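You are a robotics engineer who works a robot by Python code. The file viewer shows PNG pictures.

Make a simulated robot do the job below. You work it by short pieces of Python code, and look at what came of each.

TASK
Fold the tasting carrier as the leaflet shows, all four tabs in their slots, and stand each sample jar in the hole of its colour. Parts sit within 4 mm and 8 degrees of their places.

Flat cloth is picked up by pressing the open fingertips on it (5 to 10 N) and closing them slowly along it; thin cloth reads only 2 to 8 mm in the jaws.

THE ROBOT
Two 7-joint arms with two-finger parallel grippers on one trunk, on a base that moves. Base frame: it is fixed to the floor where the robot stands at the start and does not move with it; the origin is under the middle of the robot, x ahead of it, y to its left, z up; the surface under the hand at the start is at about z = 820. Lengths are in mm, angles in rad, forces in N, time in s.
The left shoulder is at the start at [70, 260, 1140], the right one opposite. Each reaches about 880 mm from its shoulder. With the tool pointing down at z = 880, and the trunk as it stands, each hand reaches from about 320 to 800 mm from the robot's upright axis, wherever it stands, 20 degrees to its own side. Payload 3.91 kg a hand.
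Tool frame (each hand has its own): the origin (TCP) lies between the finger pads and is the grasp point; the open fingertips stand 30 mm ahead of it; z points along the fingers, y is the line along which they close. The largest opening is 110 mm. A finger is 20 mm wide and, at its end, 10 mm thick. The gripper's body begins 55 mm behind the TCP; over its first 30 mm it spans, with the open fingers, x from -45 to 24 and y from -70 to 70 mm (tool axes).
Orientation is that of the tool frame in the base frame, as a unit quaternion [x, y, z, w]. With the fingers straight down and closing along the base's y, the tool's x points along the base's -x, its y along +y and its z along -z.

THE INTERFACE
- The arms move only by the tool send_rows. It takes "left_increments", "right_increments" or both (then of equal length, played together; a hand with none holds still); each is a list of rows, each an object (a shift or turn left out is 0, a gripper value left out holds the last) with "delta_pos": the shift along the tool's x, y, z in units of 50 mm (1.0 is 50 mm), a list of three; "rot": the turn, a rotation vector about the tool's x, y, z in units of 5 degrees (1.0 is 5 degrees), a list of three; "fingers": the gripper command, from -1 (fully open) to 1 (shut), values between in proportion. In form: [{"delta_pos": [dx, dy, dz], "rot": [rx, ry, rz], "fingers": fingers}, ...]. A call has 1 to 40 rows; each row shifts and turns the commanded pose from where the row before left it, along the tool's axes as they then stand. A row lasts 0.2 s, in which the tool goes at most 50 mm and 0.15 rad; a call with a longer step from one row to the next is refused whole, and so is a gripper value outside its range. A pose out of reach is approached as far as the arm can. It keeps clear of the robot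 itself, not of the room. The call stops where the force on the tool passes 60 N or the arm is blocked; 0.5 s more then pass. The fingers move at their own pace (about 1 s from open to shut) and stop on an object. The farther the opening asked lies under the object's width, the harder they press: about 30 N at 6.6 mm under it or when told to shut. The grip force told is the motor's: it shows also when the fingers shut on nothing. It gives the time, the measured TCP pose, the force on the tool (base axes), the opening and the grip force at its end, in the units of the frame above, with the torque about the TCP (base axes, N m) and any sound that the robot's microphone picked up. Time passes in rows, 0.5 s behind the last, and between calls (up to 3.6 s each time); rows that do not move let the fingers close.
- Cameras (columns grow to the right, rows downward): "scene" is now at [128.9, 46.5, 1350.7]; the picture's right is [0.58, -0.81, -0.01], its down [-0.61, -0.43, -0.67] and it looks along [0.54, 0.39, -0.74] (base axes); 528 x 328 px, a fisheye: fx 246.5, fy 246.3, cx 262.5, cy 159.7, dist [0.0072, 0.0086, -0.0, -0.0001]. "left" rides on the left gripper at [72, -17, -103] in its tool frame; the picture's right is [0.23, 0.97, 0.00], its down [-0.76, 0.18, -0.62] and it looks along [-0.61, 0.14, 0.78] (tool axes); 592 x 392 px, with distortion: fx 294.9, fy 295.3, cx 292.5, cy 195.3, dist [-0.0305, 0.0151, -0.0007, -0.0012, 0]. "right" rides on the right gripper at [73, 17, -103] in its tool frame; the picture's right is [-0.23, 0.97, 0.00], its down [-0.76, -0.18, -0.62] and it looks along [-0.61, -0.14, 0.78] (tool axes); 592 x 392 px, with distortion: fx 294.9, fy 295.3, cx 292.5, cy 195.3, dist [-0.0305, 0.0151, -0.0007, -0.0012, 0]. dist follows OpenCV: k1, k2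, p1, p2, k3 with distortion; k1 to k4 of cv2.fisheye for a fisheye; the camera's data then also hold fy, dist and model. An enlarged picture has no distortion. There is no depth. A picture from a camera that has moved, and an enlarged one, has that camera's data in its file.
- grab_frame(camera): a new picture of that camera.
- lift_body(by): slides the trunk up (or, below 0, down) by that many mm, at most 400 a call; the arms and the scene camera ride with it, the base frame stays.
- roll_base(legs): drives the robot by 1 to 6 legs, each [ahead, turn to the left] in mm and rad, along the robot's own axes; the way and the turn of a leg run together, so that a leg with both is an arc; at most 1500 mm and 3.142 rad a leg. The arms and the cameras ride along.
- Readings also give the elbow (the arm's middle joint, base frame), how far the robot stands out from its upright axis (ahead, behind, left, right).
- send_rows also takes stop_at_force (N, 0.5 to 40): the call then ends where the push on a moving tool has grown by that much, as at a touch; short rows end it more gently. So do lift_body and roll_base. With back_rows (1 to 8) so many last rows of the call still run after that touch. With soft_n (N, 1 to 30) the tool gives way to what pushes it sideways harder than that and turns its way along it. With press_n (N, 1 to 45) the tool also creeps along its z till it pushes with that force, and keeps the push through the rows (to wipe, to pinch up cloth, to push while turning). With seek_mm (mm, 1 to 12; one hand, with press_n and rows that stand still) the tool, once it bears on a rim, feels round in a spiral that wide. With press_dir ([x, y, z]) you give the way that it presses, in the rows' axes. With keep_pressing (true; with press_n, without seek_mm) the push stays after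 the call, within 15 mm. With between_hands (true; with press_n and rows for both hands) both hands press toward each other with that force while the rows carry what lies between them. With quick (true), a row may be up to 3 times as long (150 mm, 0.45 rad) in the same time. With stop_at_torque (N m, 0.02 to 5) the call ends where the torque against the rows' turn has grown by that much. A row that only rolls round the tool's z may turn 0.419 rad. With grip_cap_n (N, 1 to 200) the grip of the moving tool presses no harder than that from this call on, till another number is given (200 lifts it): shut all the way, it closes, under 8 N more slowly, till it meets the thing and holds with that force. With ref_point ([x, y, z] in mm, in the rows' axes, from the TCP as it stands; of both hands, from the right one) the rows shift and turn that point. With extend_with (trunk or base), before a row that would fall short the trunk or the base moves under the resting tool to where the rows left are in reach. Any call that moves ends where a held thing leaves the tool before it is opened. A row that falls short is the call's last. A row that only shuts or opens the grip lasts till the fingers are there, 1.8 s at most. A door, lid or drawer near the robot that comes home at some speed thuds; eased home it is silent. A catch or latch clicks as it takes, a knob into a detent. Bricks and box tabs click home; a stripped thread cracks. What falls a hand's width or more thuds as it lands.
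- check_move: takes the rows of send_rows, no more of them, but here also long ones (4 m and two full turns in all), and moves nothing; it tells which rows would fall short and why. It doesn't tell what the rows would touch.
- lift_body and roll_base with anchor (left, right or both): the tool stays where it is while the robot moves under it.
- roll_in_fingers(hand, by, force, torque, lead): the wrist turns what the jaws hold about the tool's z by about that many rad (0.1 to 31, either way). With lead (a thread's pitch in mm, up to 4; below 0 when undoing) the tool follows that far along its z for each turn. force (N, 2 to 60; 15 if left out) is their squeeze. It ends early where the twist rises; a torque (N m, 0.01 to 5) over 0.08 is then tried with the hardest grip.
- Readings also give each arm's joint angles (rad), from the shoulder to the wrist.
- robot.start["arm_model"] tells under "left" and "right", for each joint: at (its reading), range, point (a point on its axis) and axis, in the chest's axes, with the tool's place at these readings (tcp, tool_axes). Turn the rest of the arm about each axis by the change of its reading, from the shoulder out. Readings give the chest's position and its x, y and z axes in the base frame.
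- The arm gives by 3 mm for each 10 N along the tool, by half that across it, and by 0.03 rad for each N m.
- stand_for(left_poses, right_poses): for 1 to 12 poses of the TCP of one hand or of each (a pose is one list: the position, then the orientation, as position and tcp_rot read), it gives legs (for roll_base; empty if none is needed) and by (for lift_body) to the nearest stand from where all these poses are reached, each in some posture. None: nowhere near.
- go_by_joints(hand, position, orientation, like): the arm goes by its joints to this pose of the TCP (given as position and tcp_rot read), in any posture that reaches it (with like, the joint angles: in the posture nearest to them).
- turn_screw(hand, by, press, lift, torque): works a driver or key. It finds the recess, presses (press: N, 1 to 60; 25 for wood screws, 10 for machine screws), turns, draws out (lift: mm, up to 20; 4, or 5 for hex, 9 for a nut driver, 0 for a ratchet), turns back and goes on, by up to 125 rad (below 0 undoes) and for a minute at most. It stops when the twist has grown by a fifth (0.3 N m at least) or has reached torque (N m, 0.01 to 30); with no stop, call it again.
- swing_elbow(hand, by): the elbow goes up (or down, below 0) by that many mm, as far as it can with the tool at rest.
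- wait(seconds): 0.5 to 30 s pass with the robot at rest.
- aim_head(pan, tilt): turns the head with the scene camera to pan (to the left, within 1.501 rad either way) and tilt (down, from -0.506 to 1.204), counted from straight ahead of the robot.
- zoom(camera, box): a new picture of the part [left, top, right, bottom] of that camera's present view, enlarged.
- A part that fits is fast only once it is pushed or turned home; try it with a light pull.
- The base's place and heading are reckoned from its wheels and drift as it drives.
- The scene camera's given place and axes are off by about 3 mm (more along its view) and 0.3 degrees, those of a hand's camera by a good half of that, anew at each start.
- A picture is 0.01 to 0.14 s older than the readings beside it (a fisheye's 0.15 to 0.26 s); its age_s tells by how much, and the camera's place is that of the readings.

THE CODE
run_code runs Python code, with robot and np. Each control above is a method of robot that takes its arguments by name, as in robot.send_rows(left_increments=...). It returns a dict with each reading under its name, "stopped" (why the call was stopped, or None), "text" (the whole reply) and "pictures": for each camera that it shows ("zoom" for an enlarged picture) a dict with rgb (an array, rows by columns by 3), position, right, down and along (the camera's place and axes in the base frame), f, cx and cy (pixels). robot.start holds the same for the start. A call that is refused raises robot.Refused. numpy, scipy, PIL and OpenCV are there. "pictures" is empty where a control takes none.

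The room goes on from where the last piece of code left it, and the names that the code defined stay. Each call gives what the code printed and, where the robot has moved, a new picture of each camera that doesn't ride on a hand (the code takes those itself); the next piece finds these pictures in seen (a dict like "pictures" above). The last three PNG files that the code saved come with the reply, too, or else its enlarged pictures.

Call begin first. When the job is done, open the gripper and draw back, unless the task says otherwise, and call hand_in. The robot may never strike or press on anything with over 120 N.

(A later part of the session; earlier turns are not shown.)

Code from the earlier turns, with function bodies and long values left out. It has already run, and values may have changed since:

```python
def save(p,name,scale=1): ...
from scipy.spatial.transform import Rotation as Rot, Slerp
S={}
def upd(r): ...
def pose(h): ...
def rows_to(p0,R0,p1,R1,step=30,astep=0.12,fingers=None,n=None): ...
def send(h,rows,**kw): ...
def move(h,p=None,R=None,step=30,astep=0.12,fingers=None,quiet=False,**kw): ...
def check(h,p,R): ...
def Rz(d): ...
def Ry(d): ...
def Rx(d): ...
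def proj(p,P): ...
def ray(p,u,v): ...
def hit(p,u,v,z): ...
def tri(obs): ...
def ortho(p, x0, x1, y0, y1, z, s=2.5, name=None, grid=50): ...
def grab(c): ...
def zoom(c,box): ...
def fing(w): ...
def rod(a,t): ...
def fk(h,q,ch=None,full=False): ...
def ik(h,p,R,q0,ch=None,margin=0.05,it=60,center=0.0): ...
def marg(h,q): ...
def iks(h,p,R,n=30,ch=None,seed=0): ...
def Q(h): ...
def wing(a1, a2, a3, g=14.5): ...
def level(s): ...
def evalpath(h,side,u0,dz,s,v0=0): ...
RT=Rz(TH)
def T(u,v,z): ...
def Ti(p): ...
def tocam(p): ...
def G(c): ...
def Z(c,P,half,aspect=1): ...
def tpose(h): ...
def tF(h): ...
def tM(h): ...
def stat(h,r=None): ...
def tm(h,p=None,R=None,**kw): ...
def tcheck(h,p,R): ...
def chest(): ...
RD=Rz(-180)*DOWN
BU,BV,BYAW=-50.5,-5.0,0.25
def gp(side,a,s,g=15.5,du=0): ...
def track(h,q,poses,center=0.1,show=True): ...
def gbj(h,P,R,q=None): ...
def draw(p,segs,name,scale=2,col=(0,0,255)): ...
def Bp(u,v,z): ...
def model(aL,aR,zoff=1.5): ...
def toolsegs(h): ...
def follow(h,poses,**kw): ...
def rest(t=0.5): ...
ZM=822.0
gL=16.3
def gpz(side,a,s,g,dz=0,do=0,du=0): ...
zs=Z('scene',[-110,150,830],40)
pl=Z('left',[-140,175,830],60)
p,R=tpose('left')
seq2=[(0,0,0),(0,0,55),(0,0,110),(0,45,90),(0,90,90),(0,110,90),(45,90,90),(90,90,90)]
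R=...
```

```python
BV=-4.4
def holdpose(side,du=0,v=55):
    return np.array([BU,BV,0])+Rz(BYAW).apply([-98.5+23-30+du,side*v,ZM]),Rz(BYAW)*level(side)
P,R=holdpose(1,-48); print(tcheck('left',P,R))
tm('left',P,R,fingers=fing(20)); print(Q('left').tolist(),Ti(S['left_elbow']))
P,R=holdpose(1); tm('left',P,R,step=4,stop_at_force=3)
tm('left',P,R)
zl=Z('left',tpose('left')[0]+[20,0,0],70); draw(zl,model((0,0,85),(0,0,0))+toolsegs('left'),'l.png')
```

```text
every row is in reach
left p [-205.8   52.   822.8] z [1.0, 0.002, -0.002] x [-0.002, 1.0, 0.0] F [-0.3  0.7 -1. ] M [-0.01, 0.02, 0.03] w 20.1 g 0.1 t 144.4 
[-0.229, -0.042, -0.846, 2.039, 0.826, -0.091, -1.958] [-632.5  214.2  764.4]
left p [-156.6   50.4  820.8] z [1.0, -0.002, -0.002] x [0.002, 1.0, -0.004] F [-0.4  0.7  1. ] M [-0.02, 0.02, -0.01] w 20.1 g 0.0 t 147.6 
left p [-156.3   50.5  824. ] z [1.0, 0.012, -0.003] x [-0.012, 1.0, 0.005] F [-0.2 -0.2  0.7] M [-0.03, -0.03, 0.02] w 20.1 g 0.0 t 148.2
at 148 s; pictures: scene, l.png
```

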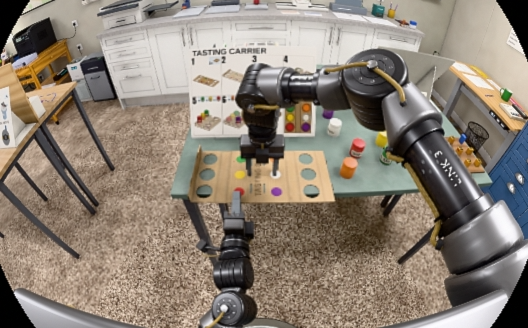

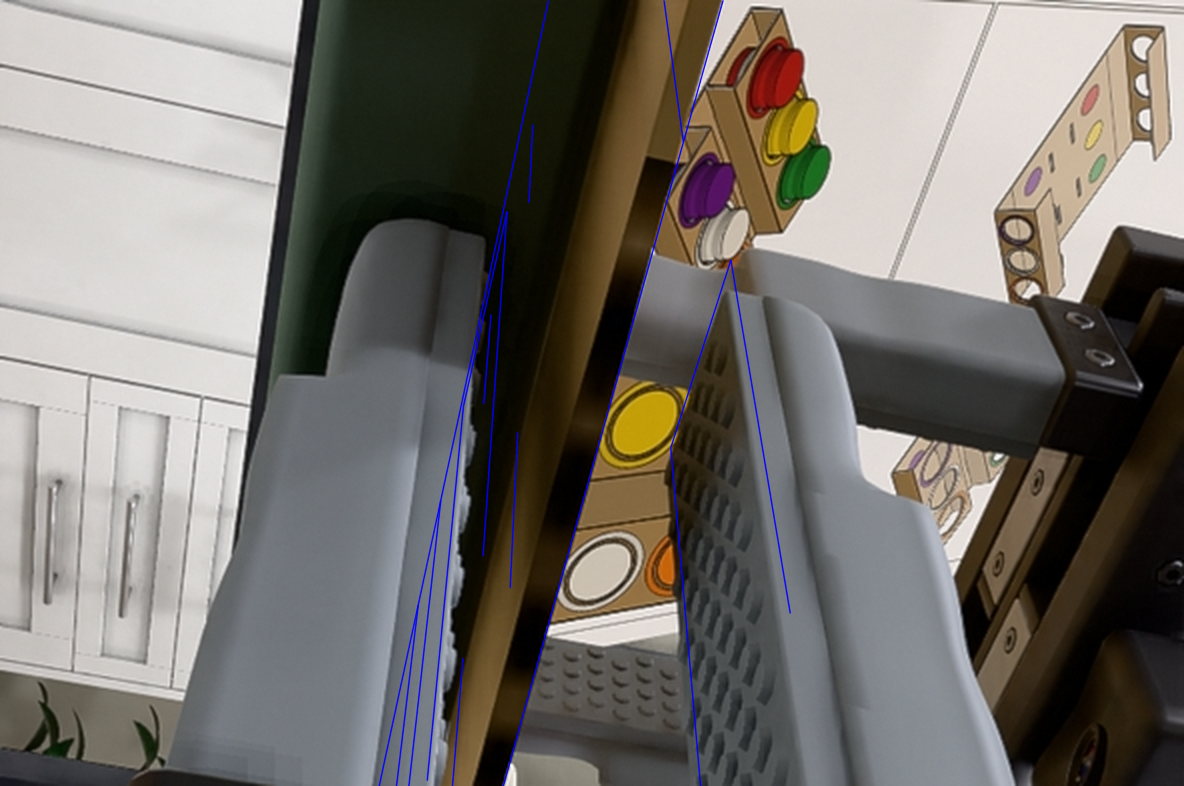

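```python
C={}
def sync(h,f=1.0):
    p,R=tpose(h)
    if h not in C or f>=1: C[h]=(p,R)
    else:
        cp,cR=C[h]; C[h]=(cp+f*(p-cp),cR*Rot.from_rotvec(f*(cR.inv()*R).as_rotvec()))
def notes(r):
    for l in r['text'].split('\n'):
        if any(w in l.lower() for w in ('sound','click','thud','heard','short','microph','crack')): print('  >>',l)
def path(h,poses,step=30,astep=0.12,fingers=None,quiet=False,**kw):
    p,R=C[h]; rows=[]
    for P,Rr in poses:
        P=np.array(p if P is None else P,float); Rr=R if Rr is None else Rr
        rows+=rows_to(p,R,P,Rr,step=step,astep=astep,fingers=fingers); p,R=P,Rr
    bad=False
    while rows:
        r=send(h,rows[:40],**kw); rows=rows[40:]; notes(r)
        if r['stopped'] or 'out of reach' in r['text']: bad=True;break
    if bad or 'press_n' in kw: sync(h)
    else: C[h]=(p,R)
    if not quiet:
        stat(h); mp,mR=tpose(h); print('    err',mp-C[h][0],np.degrees((mR*C[h][1].inv()).as_rotvec()))
    return r
def go(h,P=None,R=None,**kw): return path(h,[(P,R)],**kw)
def gbj(h,P,R,q=None):
    kw={} if q is None else dict(like=[float(x) for x in q])
    r=upd(robot.go_by_joints(hand=h,position=T(*P).tolist(),orientation=(RT*R).as_quat().tolist(),**kw)); stat(h); print(Q(h).tolist(),'elbow',Ti(S[h+'_elbow'])); C[h]=(np.array(P,float),R); return r
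P,R=holdpose(1); C['left']=(P+[0,0,1.3],Rz(0.3)*R); sync('right')
go('left',P+[0,0,-0.2],R)
send('left',[{'fingers':fing(10)}]); send('left',[{'fingers':1}]); rest(); stat('left'); stat('right')
go('right',[BU,BV-12,880],RD,step=10); rest(); stat('left')
go('right',[BU-20,BV-12,980],RD)
# plan right swap
RLr=Rz(BYAW)*level(1)
P,R=gp(-1,(0,0,0),1); solr=iks('right',T(*P),RT*R,16); print([np.round(q,2).tolist() for q in solr])
Pmr=[-240,-480,880]
qr,e=ik('right',T(*Pmr),RT*RLr,solr[0],center=0.1); print(np.round(qr,2).tolist(),e)
qa,e=ik('right',T(-260,-330,1080),RT*RD,Q('right'),center=0.1); print(np.round(qa,2).tolist(),e)
for t in np.linspace(0,1,9):
    p,_,pts,_=fk('right',qa+(qr-qa)*t,None,True); print(Ti(p),Ti(pts[3]),Ti(pts[5]))
```

```text
left p [-156.6   49.   821.1] z [1.0, 0.012, -0.003] x [-0.012, 1.0, 0.005] F [ 0.4  0.5 -0.6] M [0.01, -0.01, 0.0] w 20.1 g 0.1 t 148.9 
    err [-0.3 -1.2 -0.7] [0.3 0.1 0.4]
left p [-156.1   49.1  821.1] z [1.0, 0.004, 0.0] x [-0.004, 1.0, 0.004] F [-1.8  0.5  0.2] M [-0.1, -0.01, -0.02] w 2.0 g 30.5 t 150.8 
right p [-51.6 -17.1 853.6] z [-0.002, 0.0, -1.0] x [1.0, -0.006, -0.002] F [-0.4 -0.7  5. ] M [-0.04, -0.02, -0.03] w 60.0 g 0.1 t 150.8 
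right p [-50.6 -16.3 877.9] z [-0.002, 0.0, -1.0] x [1.0, 0.004, -0.002] F [ 0.1  0.1 -0.4] M [0.0, 0.01, 0.0] w 59.9 g 0.0 t 152.0 
    err [-0.1  0.1 -2.1] [0.  0.1 0.3]
left p [-155.2   49.2  820.8] z [1.0, 0.006, -0.001] x [-0.006, 1.0, 0.001] F [-0.6  0.   1.1] M [-0.07, -0.01, 0.02] w 2.0 g 30.5 t 152.5 
right p [-70.4 -17.2 977.2] z [-0.002, 0.0, -1.0] x [1.0, 0.004, -0.002] F [-0.3 -0.2  0.3] M [0.01, -0.01, -0.04] w 59.9 g 0.0 t 153.7 
    err [ 0.1 -0.8 -2.8] [0.  0.1 0.3]
[[-0.18, 0.2, -0.56, 2.12, 0.6, -0.29, 1.47]]
[-0.78, 1.03, -0.03, 2.24, 0.66, -0.14, 2.31] 7.886917395134259e-07
[2.59, 0.79, -2.18, 2.28, -1.28, 0.64, -0.22] 5.820162455105684e-07
[-260. -330. 1080.] [-415.9 -523.3 1367.8] [-260.  -330.1 1270. ]
[-252.8 -225.4 1015.4] [-342.3 -529.5 1285. ] [-230.2 -288.3 1193.3]
[-265.2 -135.5  990.4] [-308.7 -536.7 1182.7] [-222.8 -262.  1125.8]
[-264.   -83.5  998.4] [-318.4 -544.7 1078.7] [-227.2 -256.5 1067.8]
[-235.7  -83.5 1010.1] [-367.  -553.4  990.3] [-239.8 -273.5 1014.1]
[-194.9 -137.6  998.2] [-443.9 -562.7  930.9] [-264.2 -310.7  961.9]
[-171.6 -235.   958. ] [-534.4 -572.3  908.5] [-305.7 -362.8  915.7]
[-187.1 -356.5  909.2] [-622. -582.  924.] [-363.9 -422.1  885.5]
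[-240. -480.  880.] [-691.8 -591.6  971.5] [-430.  -480.7  880. ]
at 154 s; pictures: scene
```

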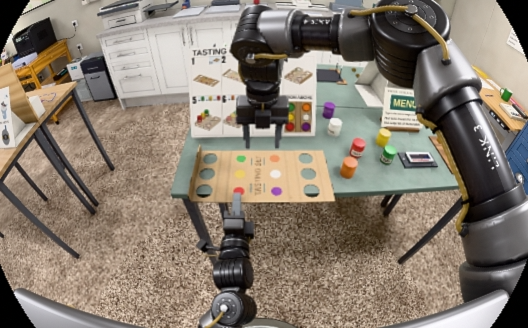

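```python
def jpath(h,qa,qb):
    ps=[Ti(fk(h,qa+(qb-qa)*t)[0]) for t in np.linspace(0,1,17)]; a,b=ps[0],ps[-1]; d=(b-a)/np.linalg.norm(b-a)
    dev=max(np.linalg.norm((p-a)-np.clip((p-a)@d,0,np.linalg.norm(b-a))*d) for p in ps)
    print('dev',round(dev)); 
    for p in ps[::2]: print('  ',p)
sync('right')
path('right',[([-150,-150,1060],RD),([-330,-450,1150],RD)]); print(Q('right').tolist(),Ti(S['right_elbow']),S['stands out'])
Pmr=[-230,-480,880]
qr,e=ik('right',T(*Pmr),RT*RLr,solr[0],center=0.1); print(np.round(qr,2).tolist(),e)
jpath('right',Q('right'),qr)
```

```text
>> right hand out of reach, approached as far as the arm can: row 18 (row 18: joint 1, 5 at its end (1 is at the shoulder); short by 18.0 mm and 0.0 rad)
right p [-304.1 -411.5 1137.6] z [-0.002, 0.0, -1.0] x [1.0, 0.004, -0.002] F [ 0.4 -0.8 -0.2] M [-0.02, 0.01, 0.02] w 59.9 g 0.0 t 157.8 
    err [0. 0. 0.] [0. 0. 0.]
[2.957, 0.915, -2.421, 2.238, -1.464, 0.782, -0.567] [-502.7 -556.4 1377.7] [515.0, 284.0, 324.0, 628.0]
[-0.73, 1.03, -0.05, 2.23, 0.65, -0.16, 2.31] 6.580032808261223e-07
dev 336
   [-305.6 -413.4 1135. ]
   [-254.3 -318.9 1065.2]
   [-243.1 -217.5 1012.8]
   [-244.1 -138.2  996.4]
   [-228.6 -106.5 1002.7]
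   [-193.4 -135.3  999.7]
   [-164.6 -221.   967.5]
   [-173.7 -344.9  916.7]
   [-230. -480.  880.]
at 158 s; pictures: scene
```

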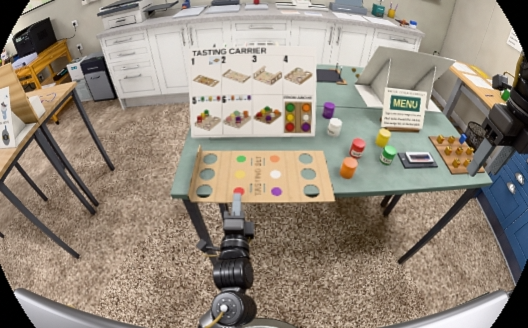

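```python
def swap(h,qb,Pb,Rb,ts=(0.33,0.66),shift=(0,0,0)):
    qa=Q(h)
    for t in ts:
        q=qa+(qb-qa)*t; p,Rm=fk(h,q); Pw=Ti(p)+shift; Rw=RT.inv()*Rot.from_matrix(Rm)
        q2,e=ik(h,T(*Pw),RT*Rw,q)
        if e>1: q2,Pw=q,Ti(p)
        gbj(h,Pw,Rw,q2)
    gbj(h,Pb,Rb,qb)
swap('right',qr,Pmr,RLr,shift=(0,-120,0))
P,R=gp(-1,(0,0,0),1,du=-48)
go('right',P,R,fingers=fing(22)); stat('left'); print(Q('right').tolist())
pr=G('right'); draw(pr,model((0,0,85),(0,0,0))+toolsegs('right'),'r.png')
zs=Z('scene',[-60,0,830],60,1.5); draw(zs,model((0,0,85),(0,0,0)),'z.png')
```

```text
right p [-244.3 -283.9  997.5] z [-0.164, 0.72, -0.675] x [0.864, -0.225, -0.45] F [0.1 0.1 0. ] M [-0.01, -0.04, 0.0] w 59.9 g 0.0 t 160.6 
[1.799, 1.211, -1.682, 2.121, -0.962, 0.717, 0.042] elbow [-419.1 -615.9 1172.4]
right p [-184.4 -274.6  993.3] z [0.376, 0.915, 0.144] x [-0.199, 0.231, -0.952] F [-0.5 -0.5 -0.4] M [0.02, 0.03, 0.0] w 59.9 g 0.1 t 164.5 
[0.372, 1.26, -0.754, 2.091, 0.079, 0.548, 1.428] elbow [-506.4 -625.7 1023.8]
right p [-229.9 -479.4  879.9] z [1.0, 0.002, -0.001] x [-0.002, 1.0, 0.001] F [0.5 0.  0.1] M [-0.01, 0.01, 0.0] w 59.9 g 0.1 t 167.2 
[-0.723, 1.014, -0.051, 2.217, 0.641, -0.15, 2.306] elbow [-682.1 -588.4  970. ]
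right p [-205.3 -200.5  823. ] z [1.0, 0.0, 0.004] x [-0.0, 1.0, -0.004] F [ 1.4 -0.2  0.3] M [0.03, 0.03, 0.01] w 21.9 g 0.0 t 170.3 
    err [-2.1  0.4  1. ] [-0.2 -0.2 -0.2]
left p [-155.3   49.2  820.8] z [1.0, 0.006, -0.001] x [-0.006, 1.0, 0.001] F [-1.7 -0.1  0.4] M [-0.09, -0.04, -0.02] w 2.0 g 30.3 t 170.3 
[-0.305, 0.209, -0.585, 2.203, 0.623, -0.213, 1.415]
at 170 s; pictures: scene, r.png, z.png
```

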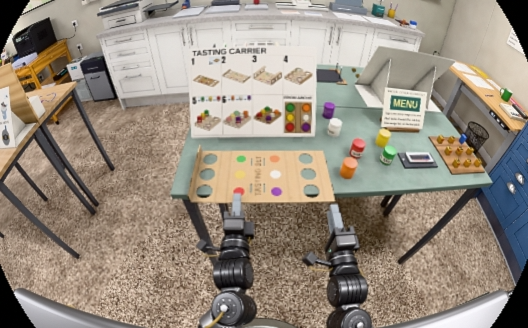

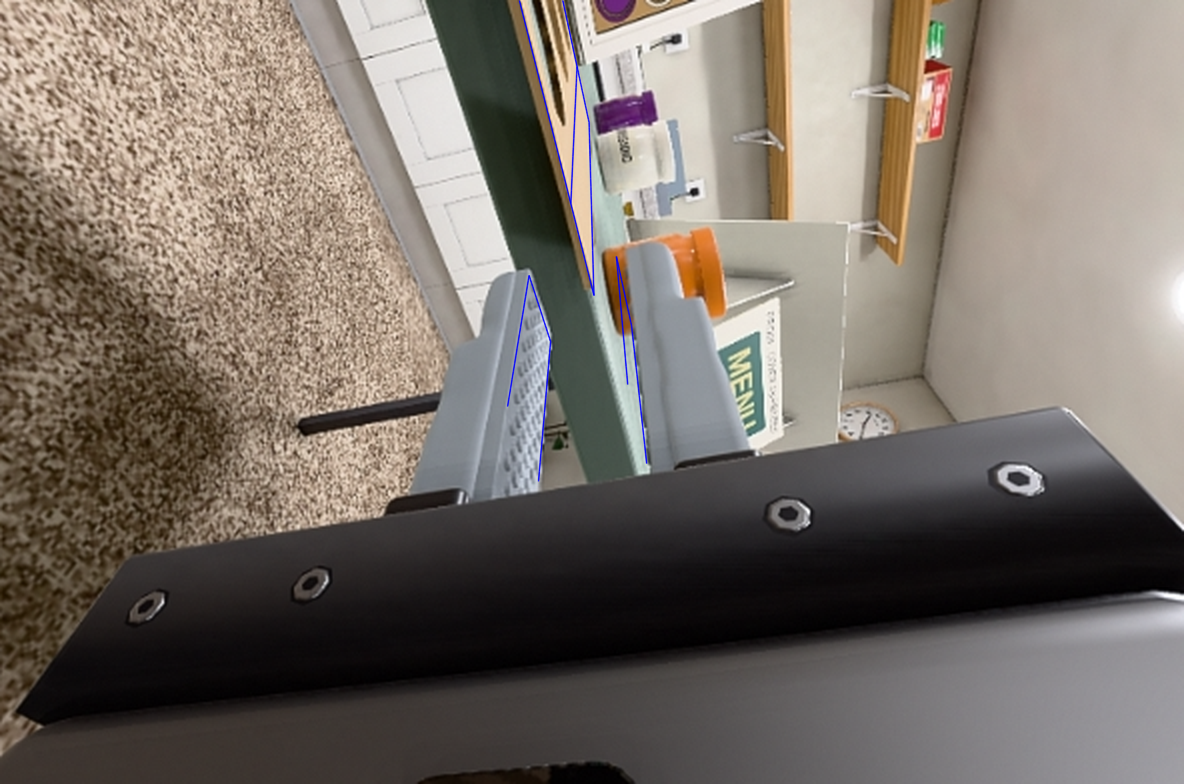

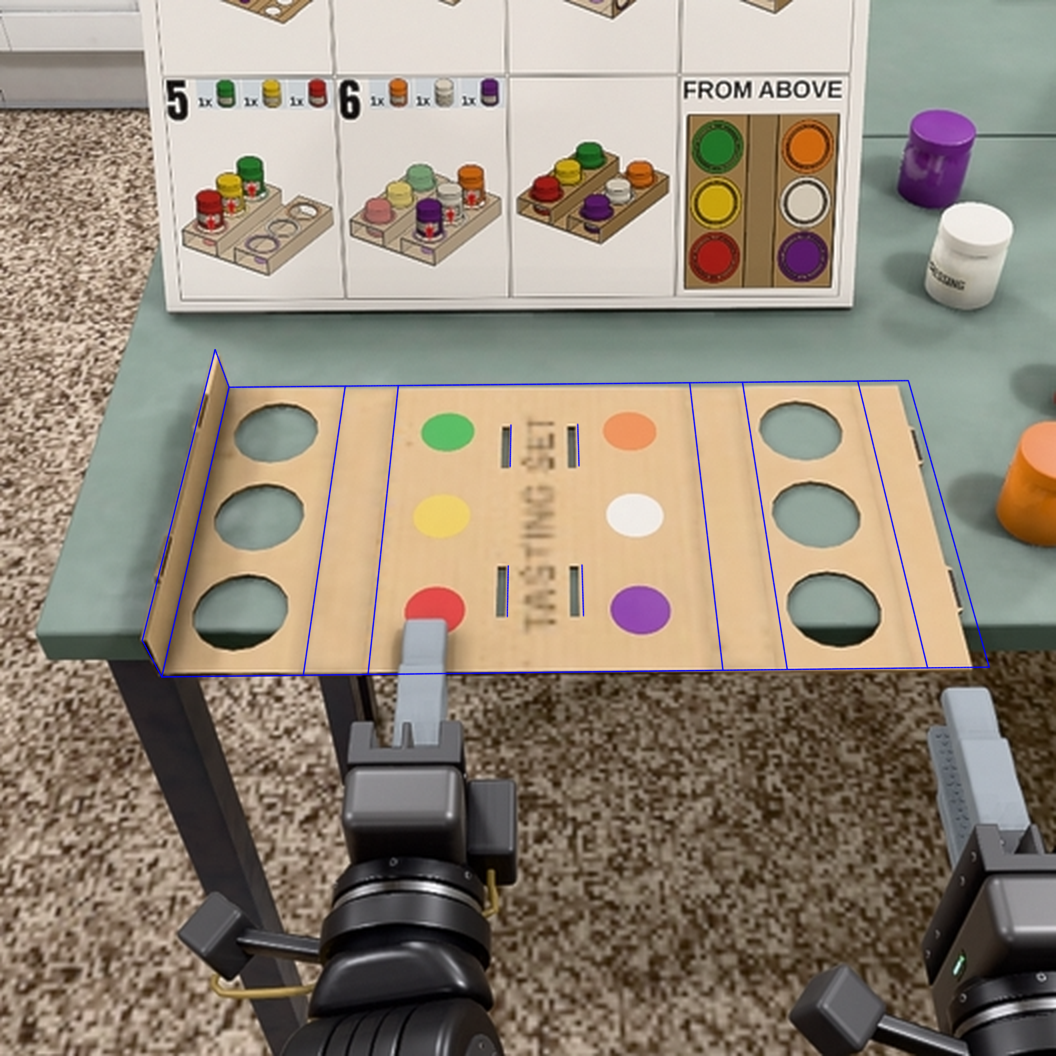

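```python
P,R=gp(-1,(0,0,0),1,16)
go('right',P+[0.5,0,-0.3],R,step=4,stop_at_force=3)
zl=Z('right',tpose('right')[0]+[20,0,0],60); draw(zl,model((0,0,85),(0,0,0))+toolsegs('right'),'r.png')
zs=Z('scene',[-130,-180,822],35); draw(zs,model((0,0,85),(0,0,0))+toolsegs('right'),'z.png')
```

```text
right p [-154.8 -200.3  821.5] z [1.0, 0.0, 0.004] x [-0.0, 1.0, -0.004] F [1.5 0.1 0.2] M [-0.0, -0.01, -0.02] w 21.9 g 0.1 t 173.4 
    err [-0.2  0.9 -0.2] [-0.2 -0.2 -0.2]
at 173 s; pictures: scene, r.png, z.png
```

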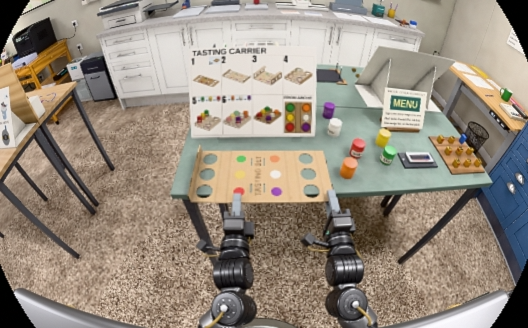

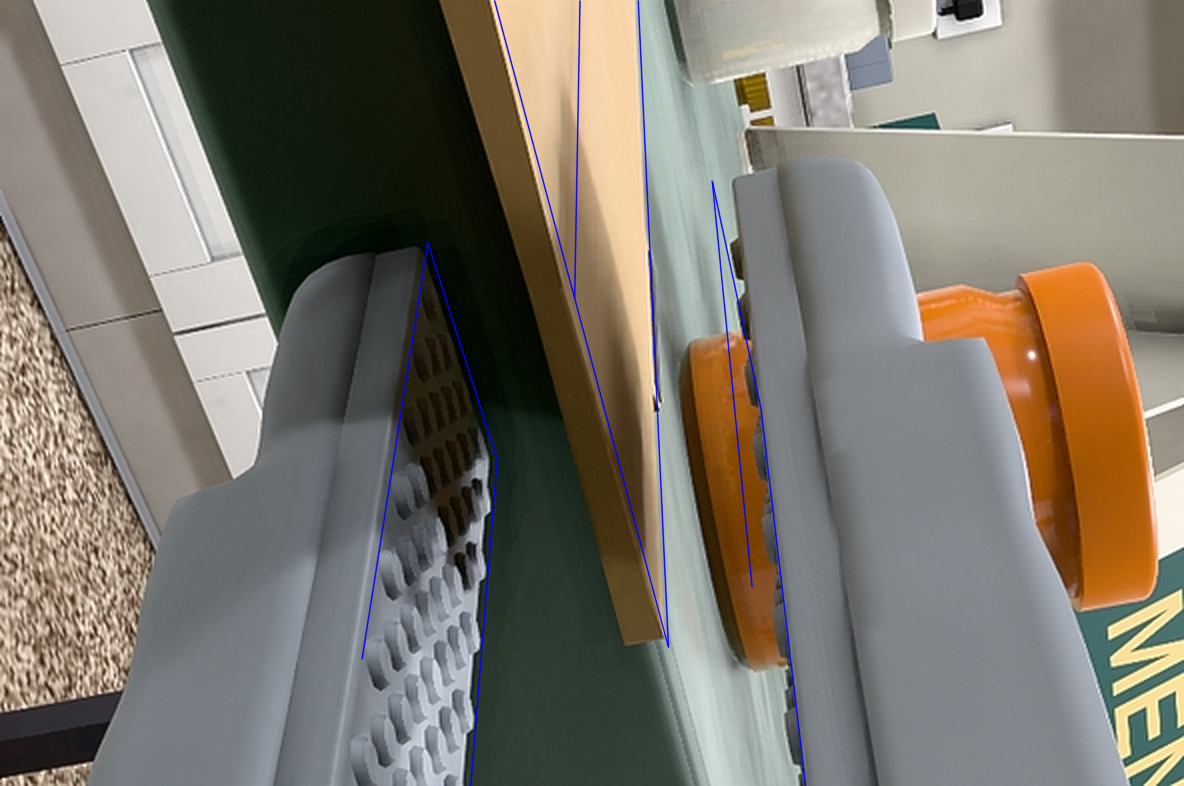

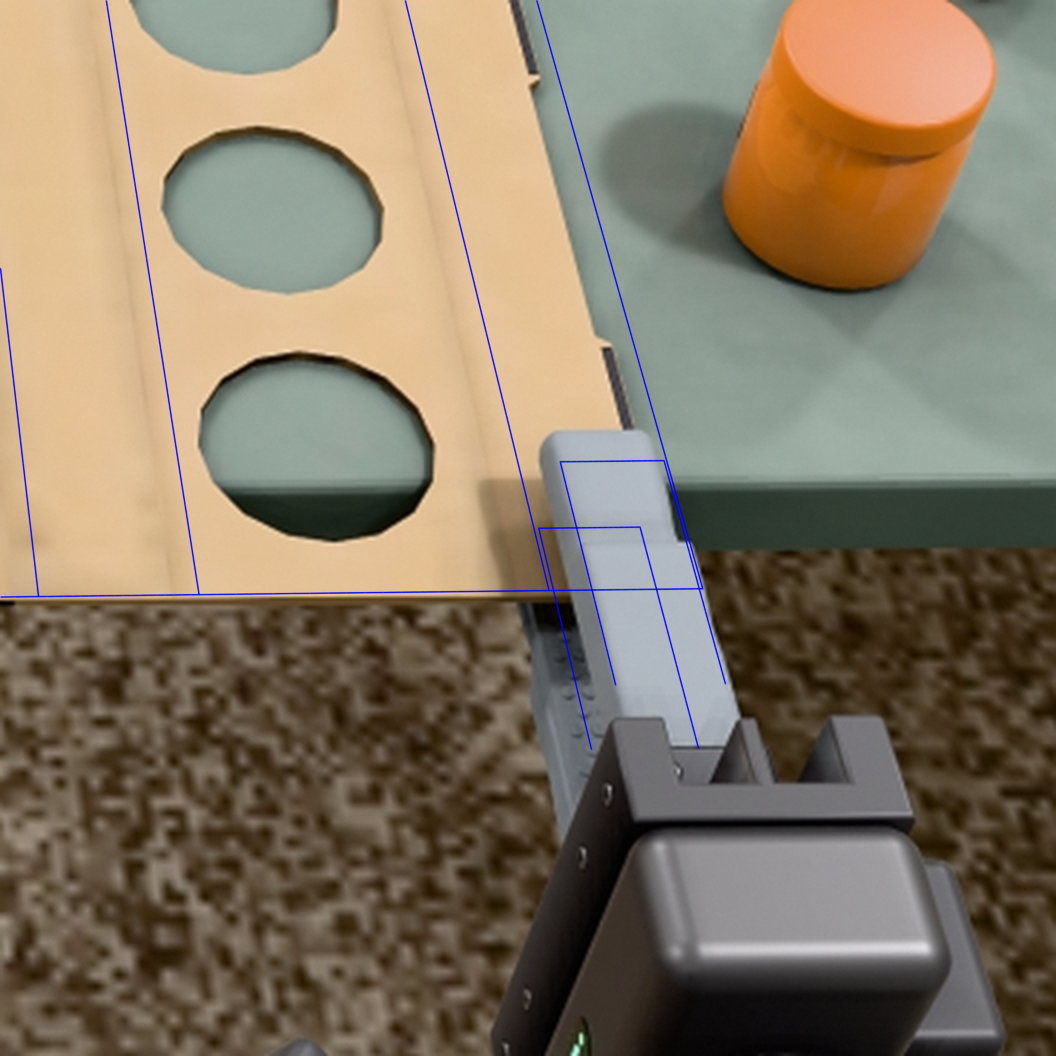

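```python
send('right',[{'fingers':fing(10)}]); send('right',[{'fingers':1}],grip_cap_n=25); rest(); stat('right'); stat('left')
gR=16.0
def fold(h,side,s,g,a0,a1,n,dz=0,do=0,du=0,**kw):
    a0=np.array(a0,float);a1=np.array(a1,float)
    r=path(h,[gpz(side,a0+(a1-a0)*t,s,g,dz=dz,do=do,du=du) for t in np.linspace(0,1,n+1)[1:]],quiet=True,astep=0.14,**kw)
    if not r['stopped']: rest()
    o='left' if h=='right' else 'right'
    print(a1,'p',tpose(h)[0],'err',tpose(h)[0]-C[h][0],'F',tF(h),'M',np.round(tM(h),2).tolist(),'w',S[h+'_grip_width'],'| other F',tF(o),'M',np.round(tM(o),2).tolist(),r['stopped'] or '')
    return r
prev=(0,0,0)
for a,dz in (((0,0,20),0.3),((0,0,50),0.7),((0,0,80),1.0),((0,0,113),1.2),((0,0,90),1.0)):
    fold('right',-1,1,gR,prev,a,7,dz=dz,du=0.5); prev=a
    if np.linalg.norm(tF('right'))>15: break
zs=Z('scene',[-60,0,830],60,1.5); draw(zs,model((0,0,85),prev),'z.png')
```

```text
right p [-154.7 -199.9  821.6] z [1.0, 0.006, 0.001] x [-0.006, 1.0, -0.001] F [ 0.   0.  -1.1] M [-0.02, 0.04, 0.03] w 2.3 g 30.1 t 175.3 
left p [-155.3   49.3  820.8] z [1.0, 0.006, -0.001] x [-0.006, 1.0, 0.001] F [-0.8  0.3  0.2] M [-0.07, -0.01, -0.01] w 2.0 g 29.9 t 175.3 
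[ 0.  0. 20.] p [-156.5 -200.6  828.4] err [-1.8 -0.3  0.6] F [-0.5  1.6  1.2] M [0.08, -0.0, -0.02] w 2.3 | other F [-0.4 -0.4  0.3] M [-0.08, -0.03, -0.05] 
[ 0.  0. 50.] p [-154.8 -194.9  835.8] err [-0.2  0.7  0.8] F [-0.3  0.3  0.7] M [0.11, 0.03, -0.03] w 2.3 | other F [-0.6 -1.2 -0.1] M [-0.03, -0.06, -0.08] 
[ 0.  0. 80.] p [-154.8 -188.   838.5] err [-0.1 -0.  -0.3] F [-1.3  0.8 -0.8] M [-0.0, 0.11, -0.05] w 2.3 | other F [-0.3 -1.5  0.4] M [-0.04, -0.13, 0.0] 
[  0.   0. 113.] p [-155.  -179.7  838.7] err [-0.3 -0.7  0.8] F [ 0.7  4.  -0.2] M [0.09, 0.09, -0.21] w 2.3 | other F [-0.1 -3.6  0. ] M [-0.08, -0.08, 0.03] 
[ 0.  0. 90.] p [-154.5 -185.3  838.6] err [ 0.2 -0.  -0.4] F [-0.   2.7 -0.6] M [0.05, 0.15, -0.09] w 2.3 | other F [ 0.4 -2.4  0.2] M [-0.06, -0.14, 0.03]
at 187 s; pictures: scene, z.png
```

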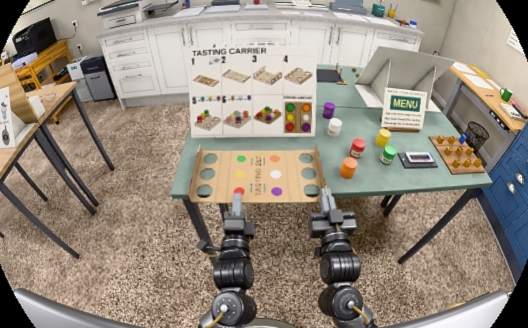

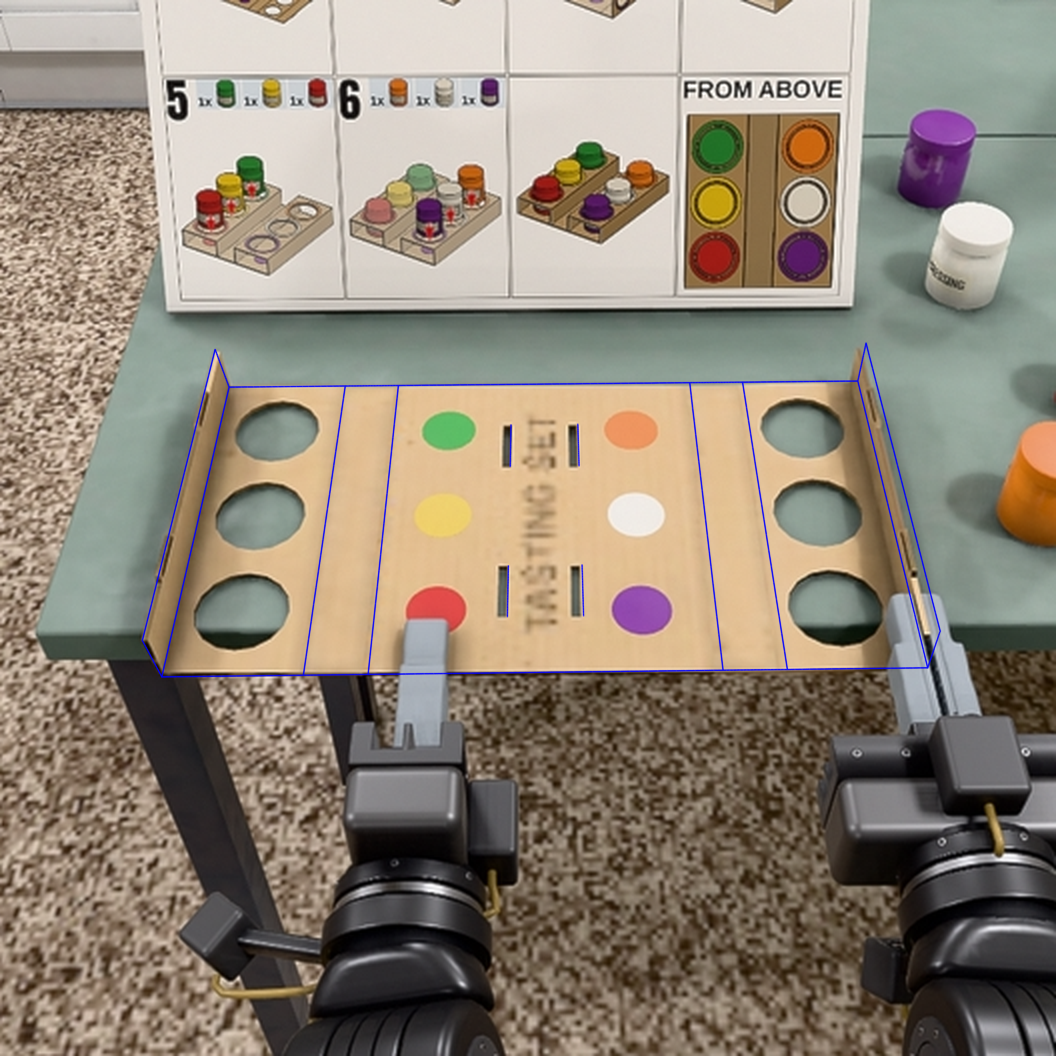

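```python
send('left',[{'fingers':fing(14)}])
P,R=holdpose(1,v=72); go('left',P+[0,0,0.2],R,step=4)
send('left',[{'fingers':1}]); rest(); stat('left')
def chk(h,poses):
    p,R=C[h]; rows=[]
    for P,Rr in poses:
        rows+=rows_to(p,R,P,Rr,step=60,astep=0.3); p,R=P,Rr
    return robot.check_move(**{h+'_increments':rows})['text']
print(chk('right',[gp(-1,(0,t,90),1,gR) for t in range(10,116,15)]))
prev=(0,0,90)
for a,dz in (((0,15,90),1.0),((0,35,90),1.0),((0,60,90),0.7),((0,90,90),0.5)):
    r=fold('right',-1,1,gR,prev,a,7,dz=dz,du=0.5,do=-0.5); prev=a
    if np.linalg.norm(tF('right'))>12 or r['stopped']: break
zs=Z('scene',[-60,-50,850],60,1.3); draw(zs,model((0,0,85),prev),'z.png')
```

```text
left p [-157.3   65.1  821.8] z [1.0, 0.002, 0.002] x [-0.002, 1.0, 0.004] F [-0.7  0.1 -1. ] M [0.02, -0.03, 0.0] w 13.8 g 0.1 t 189.7 
    err [-1.  -2.1 -0.4] [ 0.2 -0.1 -0.1]
left p [-157.    64.9  821.4] z [1.0, 0.002, 0.006] x [-0.002, 1.0, 0.003] F [0.1 0.4 0.2] M [-0.04, -0.07, 0.02] w 1.8 g 30.1 t 191.2 
every row is in reach
[ 0. 15. 90.] p [-155.3 -177.7  857.9] err [-0.5  0.7  2.3] F [ 0.1 -2.9 -0.4] M [-0.01, 0.07, -0.14] w 2.3 | other F [-0.8  2.3 -0.6] M [-0.03, -0.08, -0.01] 
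[ 0. 35. 90.] p [-153.9 -165.2  875.5] err [ 0.9 -1.7  1.3] F [ 1.2 -5.1  0.3] M [-0.09, 0.03, -0.17] w 2.3 | other F [-0.8  3.8 -0.1] M [-0.03, -0.09, 0.02] 
[ 0. 60. 90.] p [-156.1 -138.5  889.4] err [-1.2 -0.8  1.2] F [ 1.7 -4.5  2.4] M [-0.06, -0.01, -0.26] w 2.3 | other F [-1.1  4.7 -0.2] M [0.03, -0.18, -0.01] 
[ 0. 90. 90.] p [-155.6 -103.3  890.4] err [-0.5 -1.   1.5] F [ 2.2 -0.8  1.7] M [-0.03, -0.12, -0.36] w 2.3 | other F [-1.7  1.6 -0.7] M [-0.03, -0.08, 0.07]
at 201 s; pictures: scene, z.png
```

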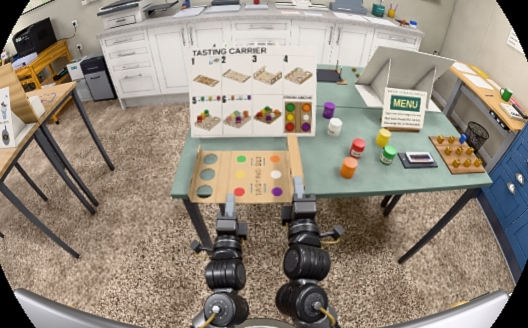

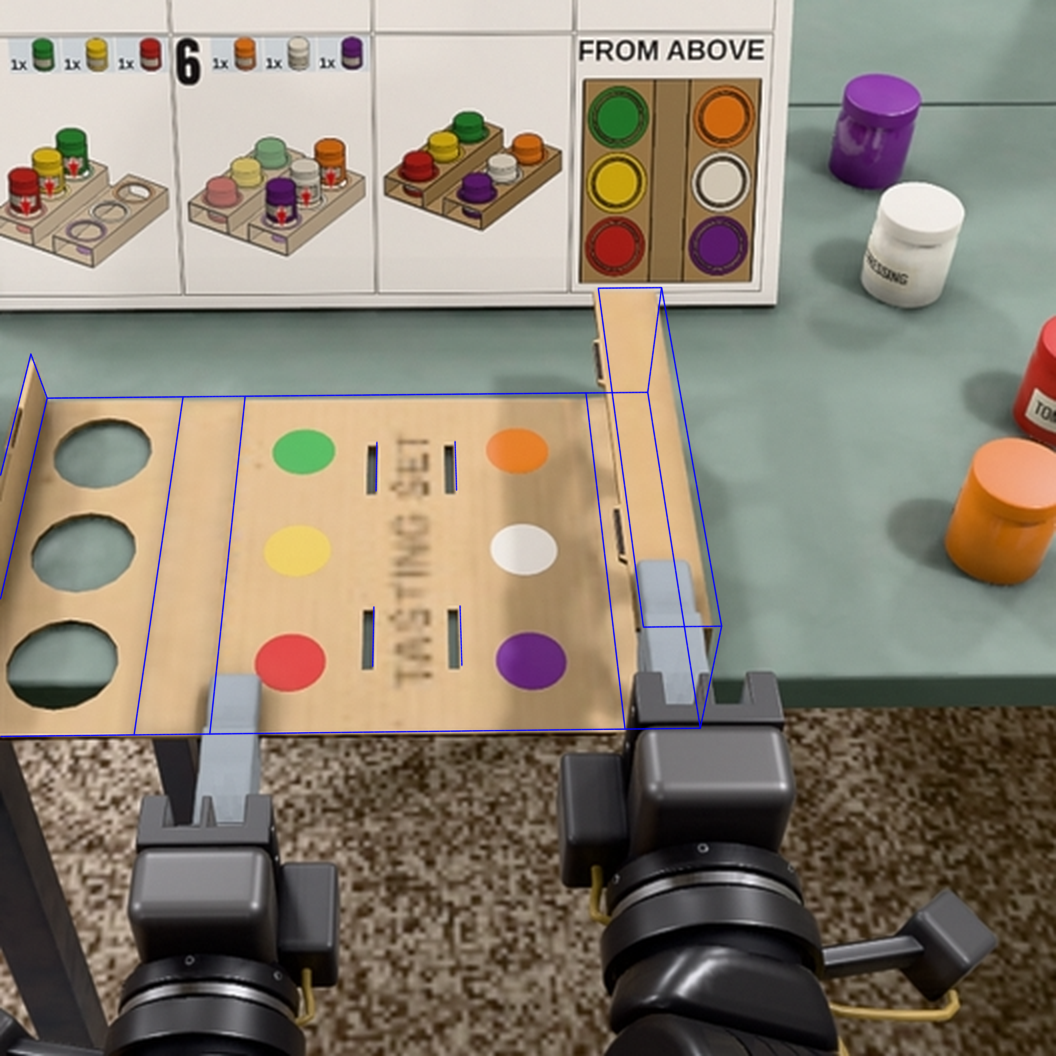

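```python
for a,dz in (((0,113,90),0.0),((0,90,90),0.0)):
    r=fold('right',-1,1,gR,prev,a,7,dz=dz,du=0.5,do=-0.5); prev=a
    if np.linalg.norm(tF('right'))>12 or r['stopped']: break
send('right',[{'fingers':fing(20)}]); rest(1); stat('right')
p,R=C['right']; go('right',p+[-45,0,0],R,step=8)
pr=G('right'); draw(pr,model((0,0,85),prev),'r.png')
zs=Z('scene',[-90,-100,850],35,1.3); draw(zs,model((0,0,85),prev),'z.png')
```

```text
[  0. 113.  90.] p [-154.9  -78.1  877.8] err [ 0.3 -0.4  0.9] F [ 1.2 -0.7  1.2] M [-0.03, -0.05, -0.23] w 2.3 | other F [-0.5 -0.1  0.1] M [0.02, -0.02, 0.05] 
[ 0. 90. 90.] p [-154.5 -101.5  888.3] err [ 0.5  0.9 -0.1] F [ 0.7 -1.3  1.6] M [-0.02, -0.04, -0.27] w 2.3 | other F [-1.4 -0.2 -0.5] M [-0.02, -0.09, 0.03] 
right p [-155.4 -102.1  889.4] z [1.0, 0.008, 0.004] x [0.008, -1.0, 0.0] F [0.4 0.1 0.1] M [-0.02, 0.04, -0.03] w 20.2 g 0.0 t 206.8 
right p [-200. -103.  889.] z [1.0, 0.008, 0.004] x [0.008, -1.0, 0.0] F [-0.2 -0.5  0.9] M [0.01, 0.01, -0.02] w 20.2 g 0.2 t 208.5 
    err [ 0.  -0.6  0.6] [-0.  -0.2  0.2]
at 209 s; pictures: scene, r.png, z.png
```

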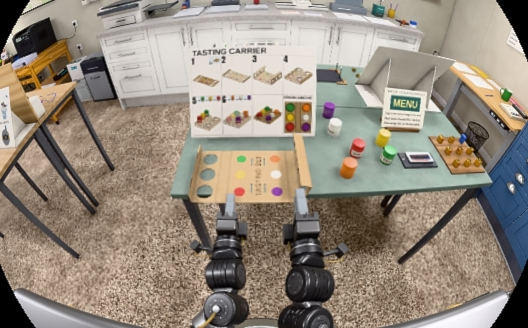

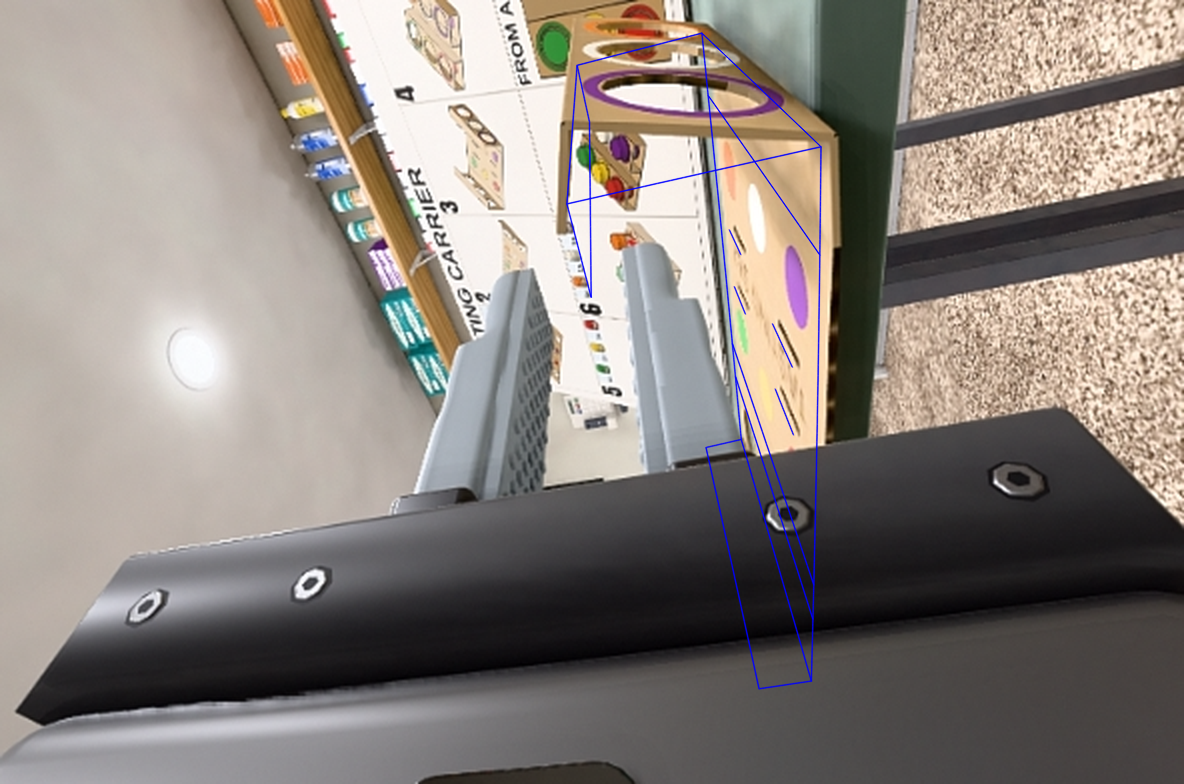

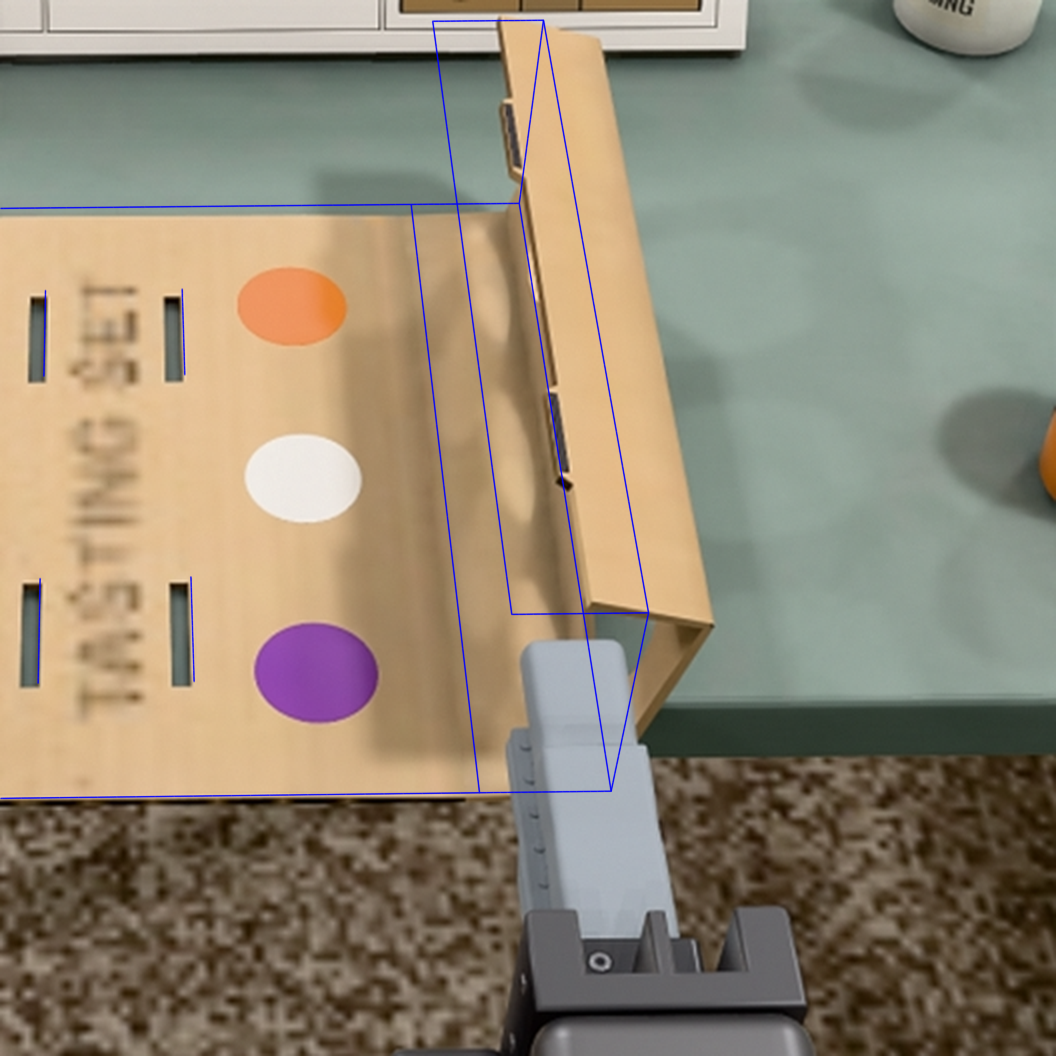

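```python
P,R=holdpose(-1,-46,v=70); go('right',P,R,step=15,fingers=fing(16))
P,R=holdpose(-1,0.5,v=70); go('right',P+[0,0,-0.3],R,step=4,stop_at_force=3)
if not S['stopped']:
    send('right',[{'fingers':1}]); rest(); stat('right'); stat('left')
    send('left',[{'fingers':fing(20)}])
    p,R=C['left']; go('left',p+[-48,0,0],R,step=8)
    P,R=gp(1,(0,0,85),-1,16,du=-48); print(chk('left',[(P,R)])); go('left',P,R)
    pl=Z('left',[-140,175,835],70); draw(pl,model((0,0,85),(0,73,92),0)+toolsegs('left'),'l.png')
```

```text
right p [-202.6  -75.2  821.7] z [1.0, 0.004, 0.005] x [0.004, -1.0, -0.001] F [0.7 0.5 0. ] M [0.01, 0.02, -0.04] w 16.4 g 0.1 t 210.0 
    err [-0.9 -0.1 -0.3] [ 0.  -0.3 -0. ]
right p [-155.7  -74.5  822.8] z [1.0, 0.004, 0.004] x [0.004, -1.0, 0.0] F [-0.4 -0.2  0.2] M [-0.02, 0.03, 0.0] w 16.4 g 0.1 t 212.8 
    err [-0.5  0.4  1.1] [-0.  -0.2  0. ]
right p [-155.5  -73.7  821.3] z [1.0, 0.006, 0.003] x [0.006, -1.0, 0.003] F [-1.3 -0.1  0.8] M [-0.04, 0.02, -0.04] w 2.0 g 30.1 t 214.3 
left p [-156.1   65.5  822.7] z [1.0, 0.004, 0.0] x [-0.004, 1.0, 0.0] F [0.5 0.2 0.2] M [-0.07, -0.04, 0.04] w 1.8 g 30.7 t 214.3 
left p [-201.8   65.7  821.3] z [1.0, 0.004, 0.0] x [-0.004, 1.0, 0.0] F [ 0.1 -0.5 -0.2] M [-0.01, -0.02, 0.01] w 19.9 g 0.1 t 216.5 
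    err [ 2.5 -1.4 -0.9] [0. 0. 0.]
every row is in reach
left p [-203.4  176.1  837.6] z [1.0, 0.002, -0.0] x [0.0, -0.079, -0.997] F [-1.1 -0.5 -0.1] M [-0.01, 0.04, -0.01] w 19.9 g 0.0 t 219.8 
    err [ 1.4 -0.6 -0.3] [ 0.4  0.  -0.2]
at 220 s; pictures: scene, l.png
```

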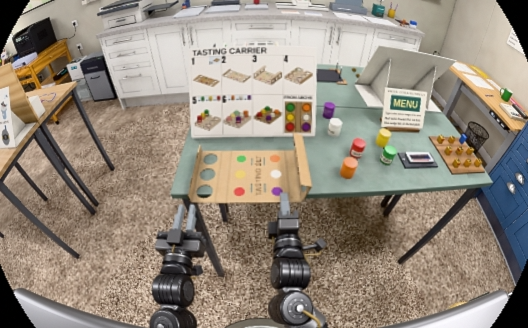

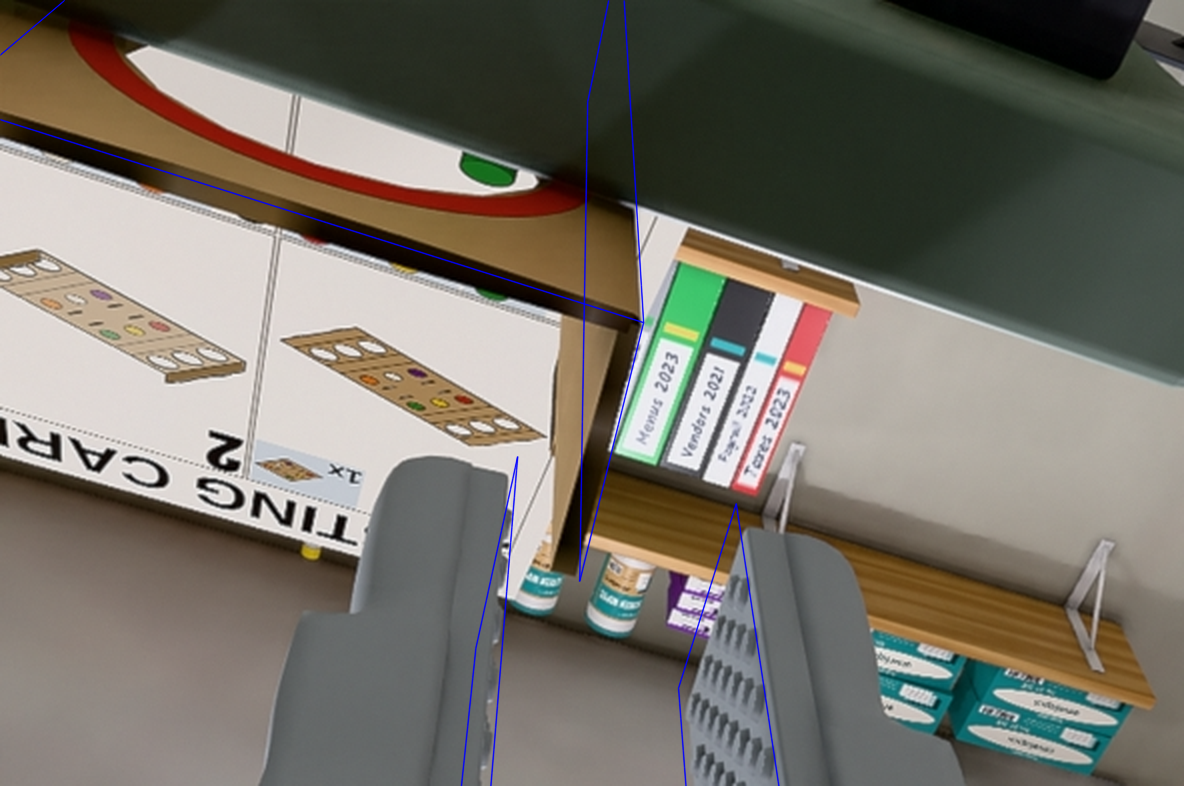

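```python
gL=16.0
P,R=gpz(1,(0,0,85),-1,gL,do=-0.8); go('left',P,R,step=4,stop_at_force=3)
assert not S['stopped']
send('left',[{'fingers':fing(10)}]); send('left',[{'fingers':1}]); rest(); stat('left')
prev=(0,0,85)
for a,dz,do in (((0,15,90),0.5,-1.0),((0,35,90),0.7,-1.0),((0,60,90),0.7,-0.7),((0,90,90),0.5,-0.5),((0,115,90),0.3,0),((0,80,90),0.3,0)):
    r=fold('left',1,-1,gL,prev,a,7,dz=dz,do=do); prev=a
    if np.linalg.norm(tF('left'))>12 or r['stopped']: break
zs=Z('scene',[-60,0,850],55,1.3); draw(zs,model(prev,(0,73,92)),'z.png')
```

```text
left p [-157.1  174.4  837.9] z [1.0, 0.004, -0.001] x [-0.0, -0.082, -0.997] F [0.8 0.2 0.4] M [0.01, 0.01, 0.03] w 19.9 g 0.1 t 222.8 
    err [-0.4 -1.7 -0. ] [0.3 0.  0. ]
left p [-156.4  174.5  839.3] z [1.0, 0.002, -0.0] x [0.0, -0.079, -0.997] F [0.  2.4 0.6] M [0.08, 0.04, -0.04] w 1.9 g 29.6 t 224.6 
[ 0. 15. 90.] p [-156.2  166.7  855.2] err [ 0.6 -1.4  0.1] F [ 0.2  3.4 -0.5] M [0.03, -0.01, 0.0] w 1.9 | other F [-0.2 -2.6  0.6] M [-0.01, 0.04, -0.05] 
[ 0. 35. 90.] p [-157.2  153.7  875.7] err [-0.5  0.3  1.8] F [-0.7  6.4  2.6] M [0.05, 0.01, -0.05] w 1.9 | other F [-0.2 -7.   0.8] M [-0.06, -0.03, -0.01] 
[ 0. 60. 90.] p [-156.9  126.1  889.7] err [-0.3 -1.7  1.5] F [0.2 3.2 3.3] M [0.07, -0.03, 0.04] w 1.9 | other F [ 0.9 -3.4  1.3] M [-0.07, -0.02, -0.01] 
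[ 0. 90. 90.] p [-156.5   90.   889.8] err [-0.1 -2.6  0.9] F [-0.9  1.1  1.6] M [0.05, 0.0, -0.01] w 1.9 | other F [-0.7 -1.1  0.3] M [-0.06, 0.04, -0.07] 
[  0. 115.  90.] p [-157.1   63.8  877.9] err [-0.8 -2.8  2.2] F [ 0.1 -0.6  1.1] M [0.0, 0.01, 0.02] w 1.9 | other F [ 0.5 -1.2 -0.2] M [-0.07, 0.06, -0.04] 
[ 0. 80. 90.] p [-156.   104.   890.9] err [ 0.5 -0.9  0.4] F [-0.5 -0.1  0.4] M [-0.02, 0.0, -0.06] w 1.9 | other F [ 0.3  0.  -0.1] M [0.0, 0.02, 0.01]
at 239 s; pictures: scene, z.png
```

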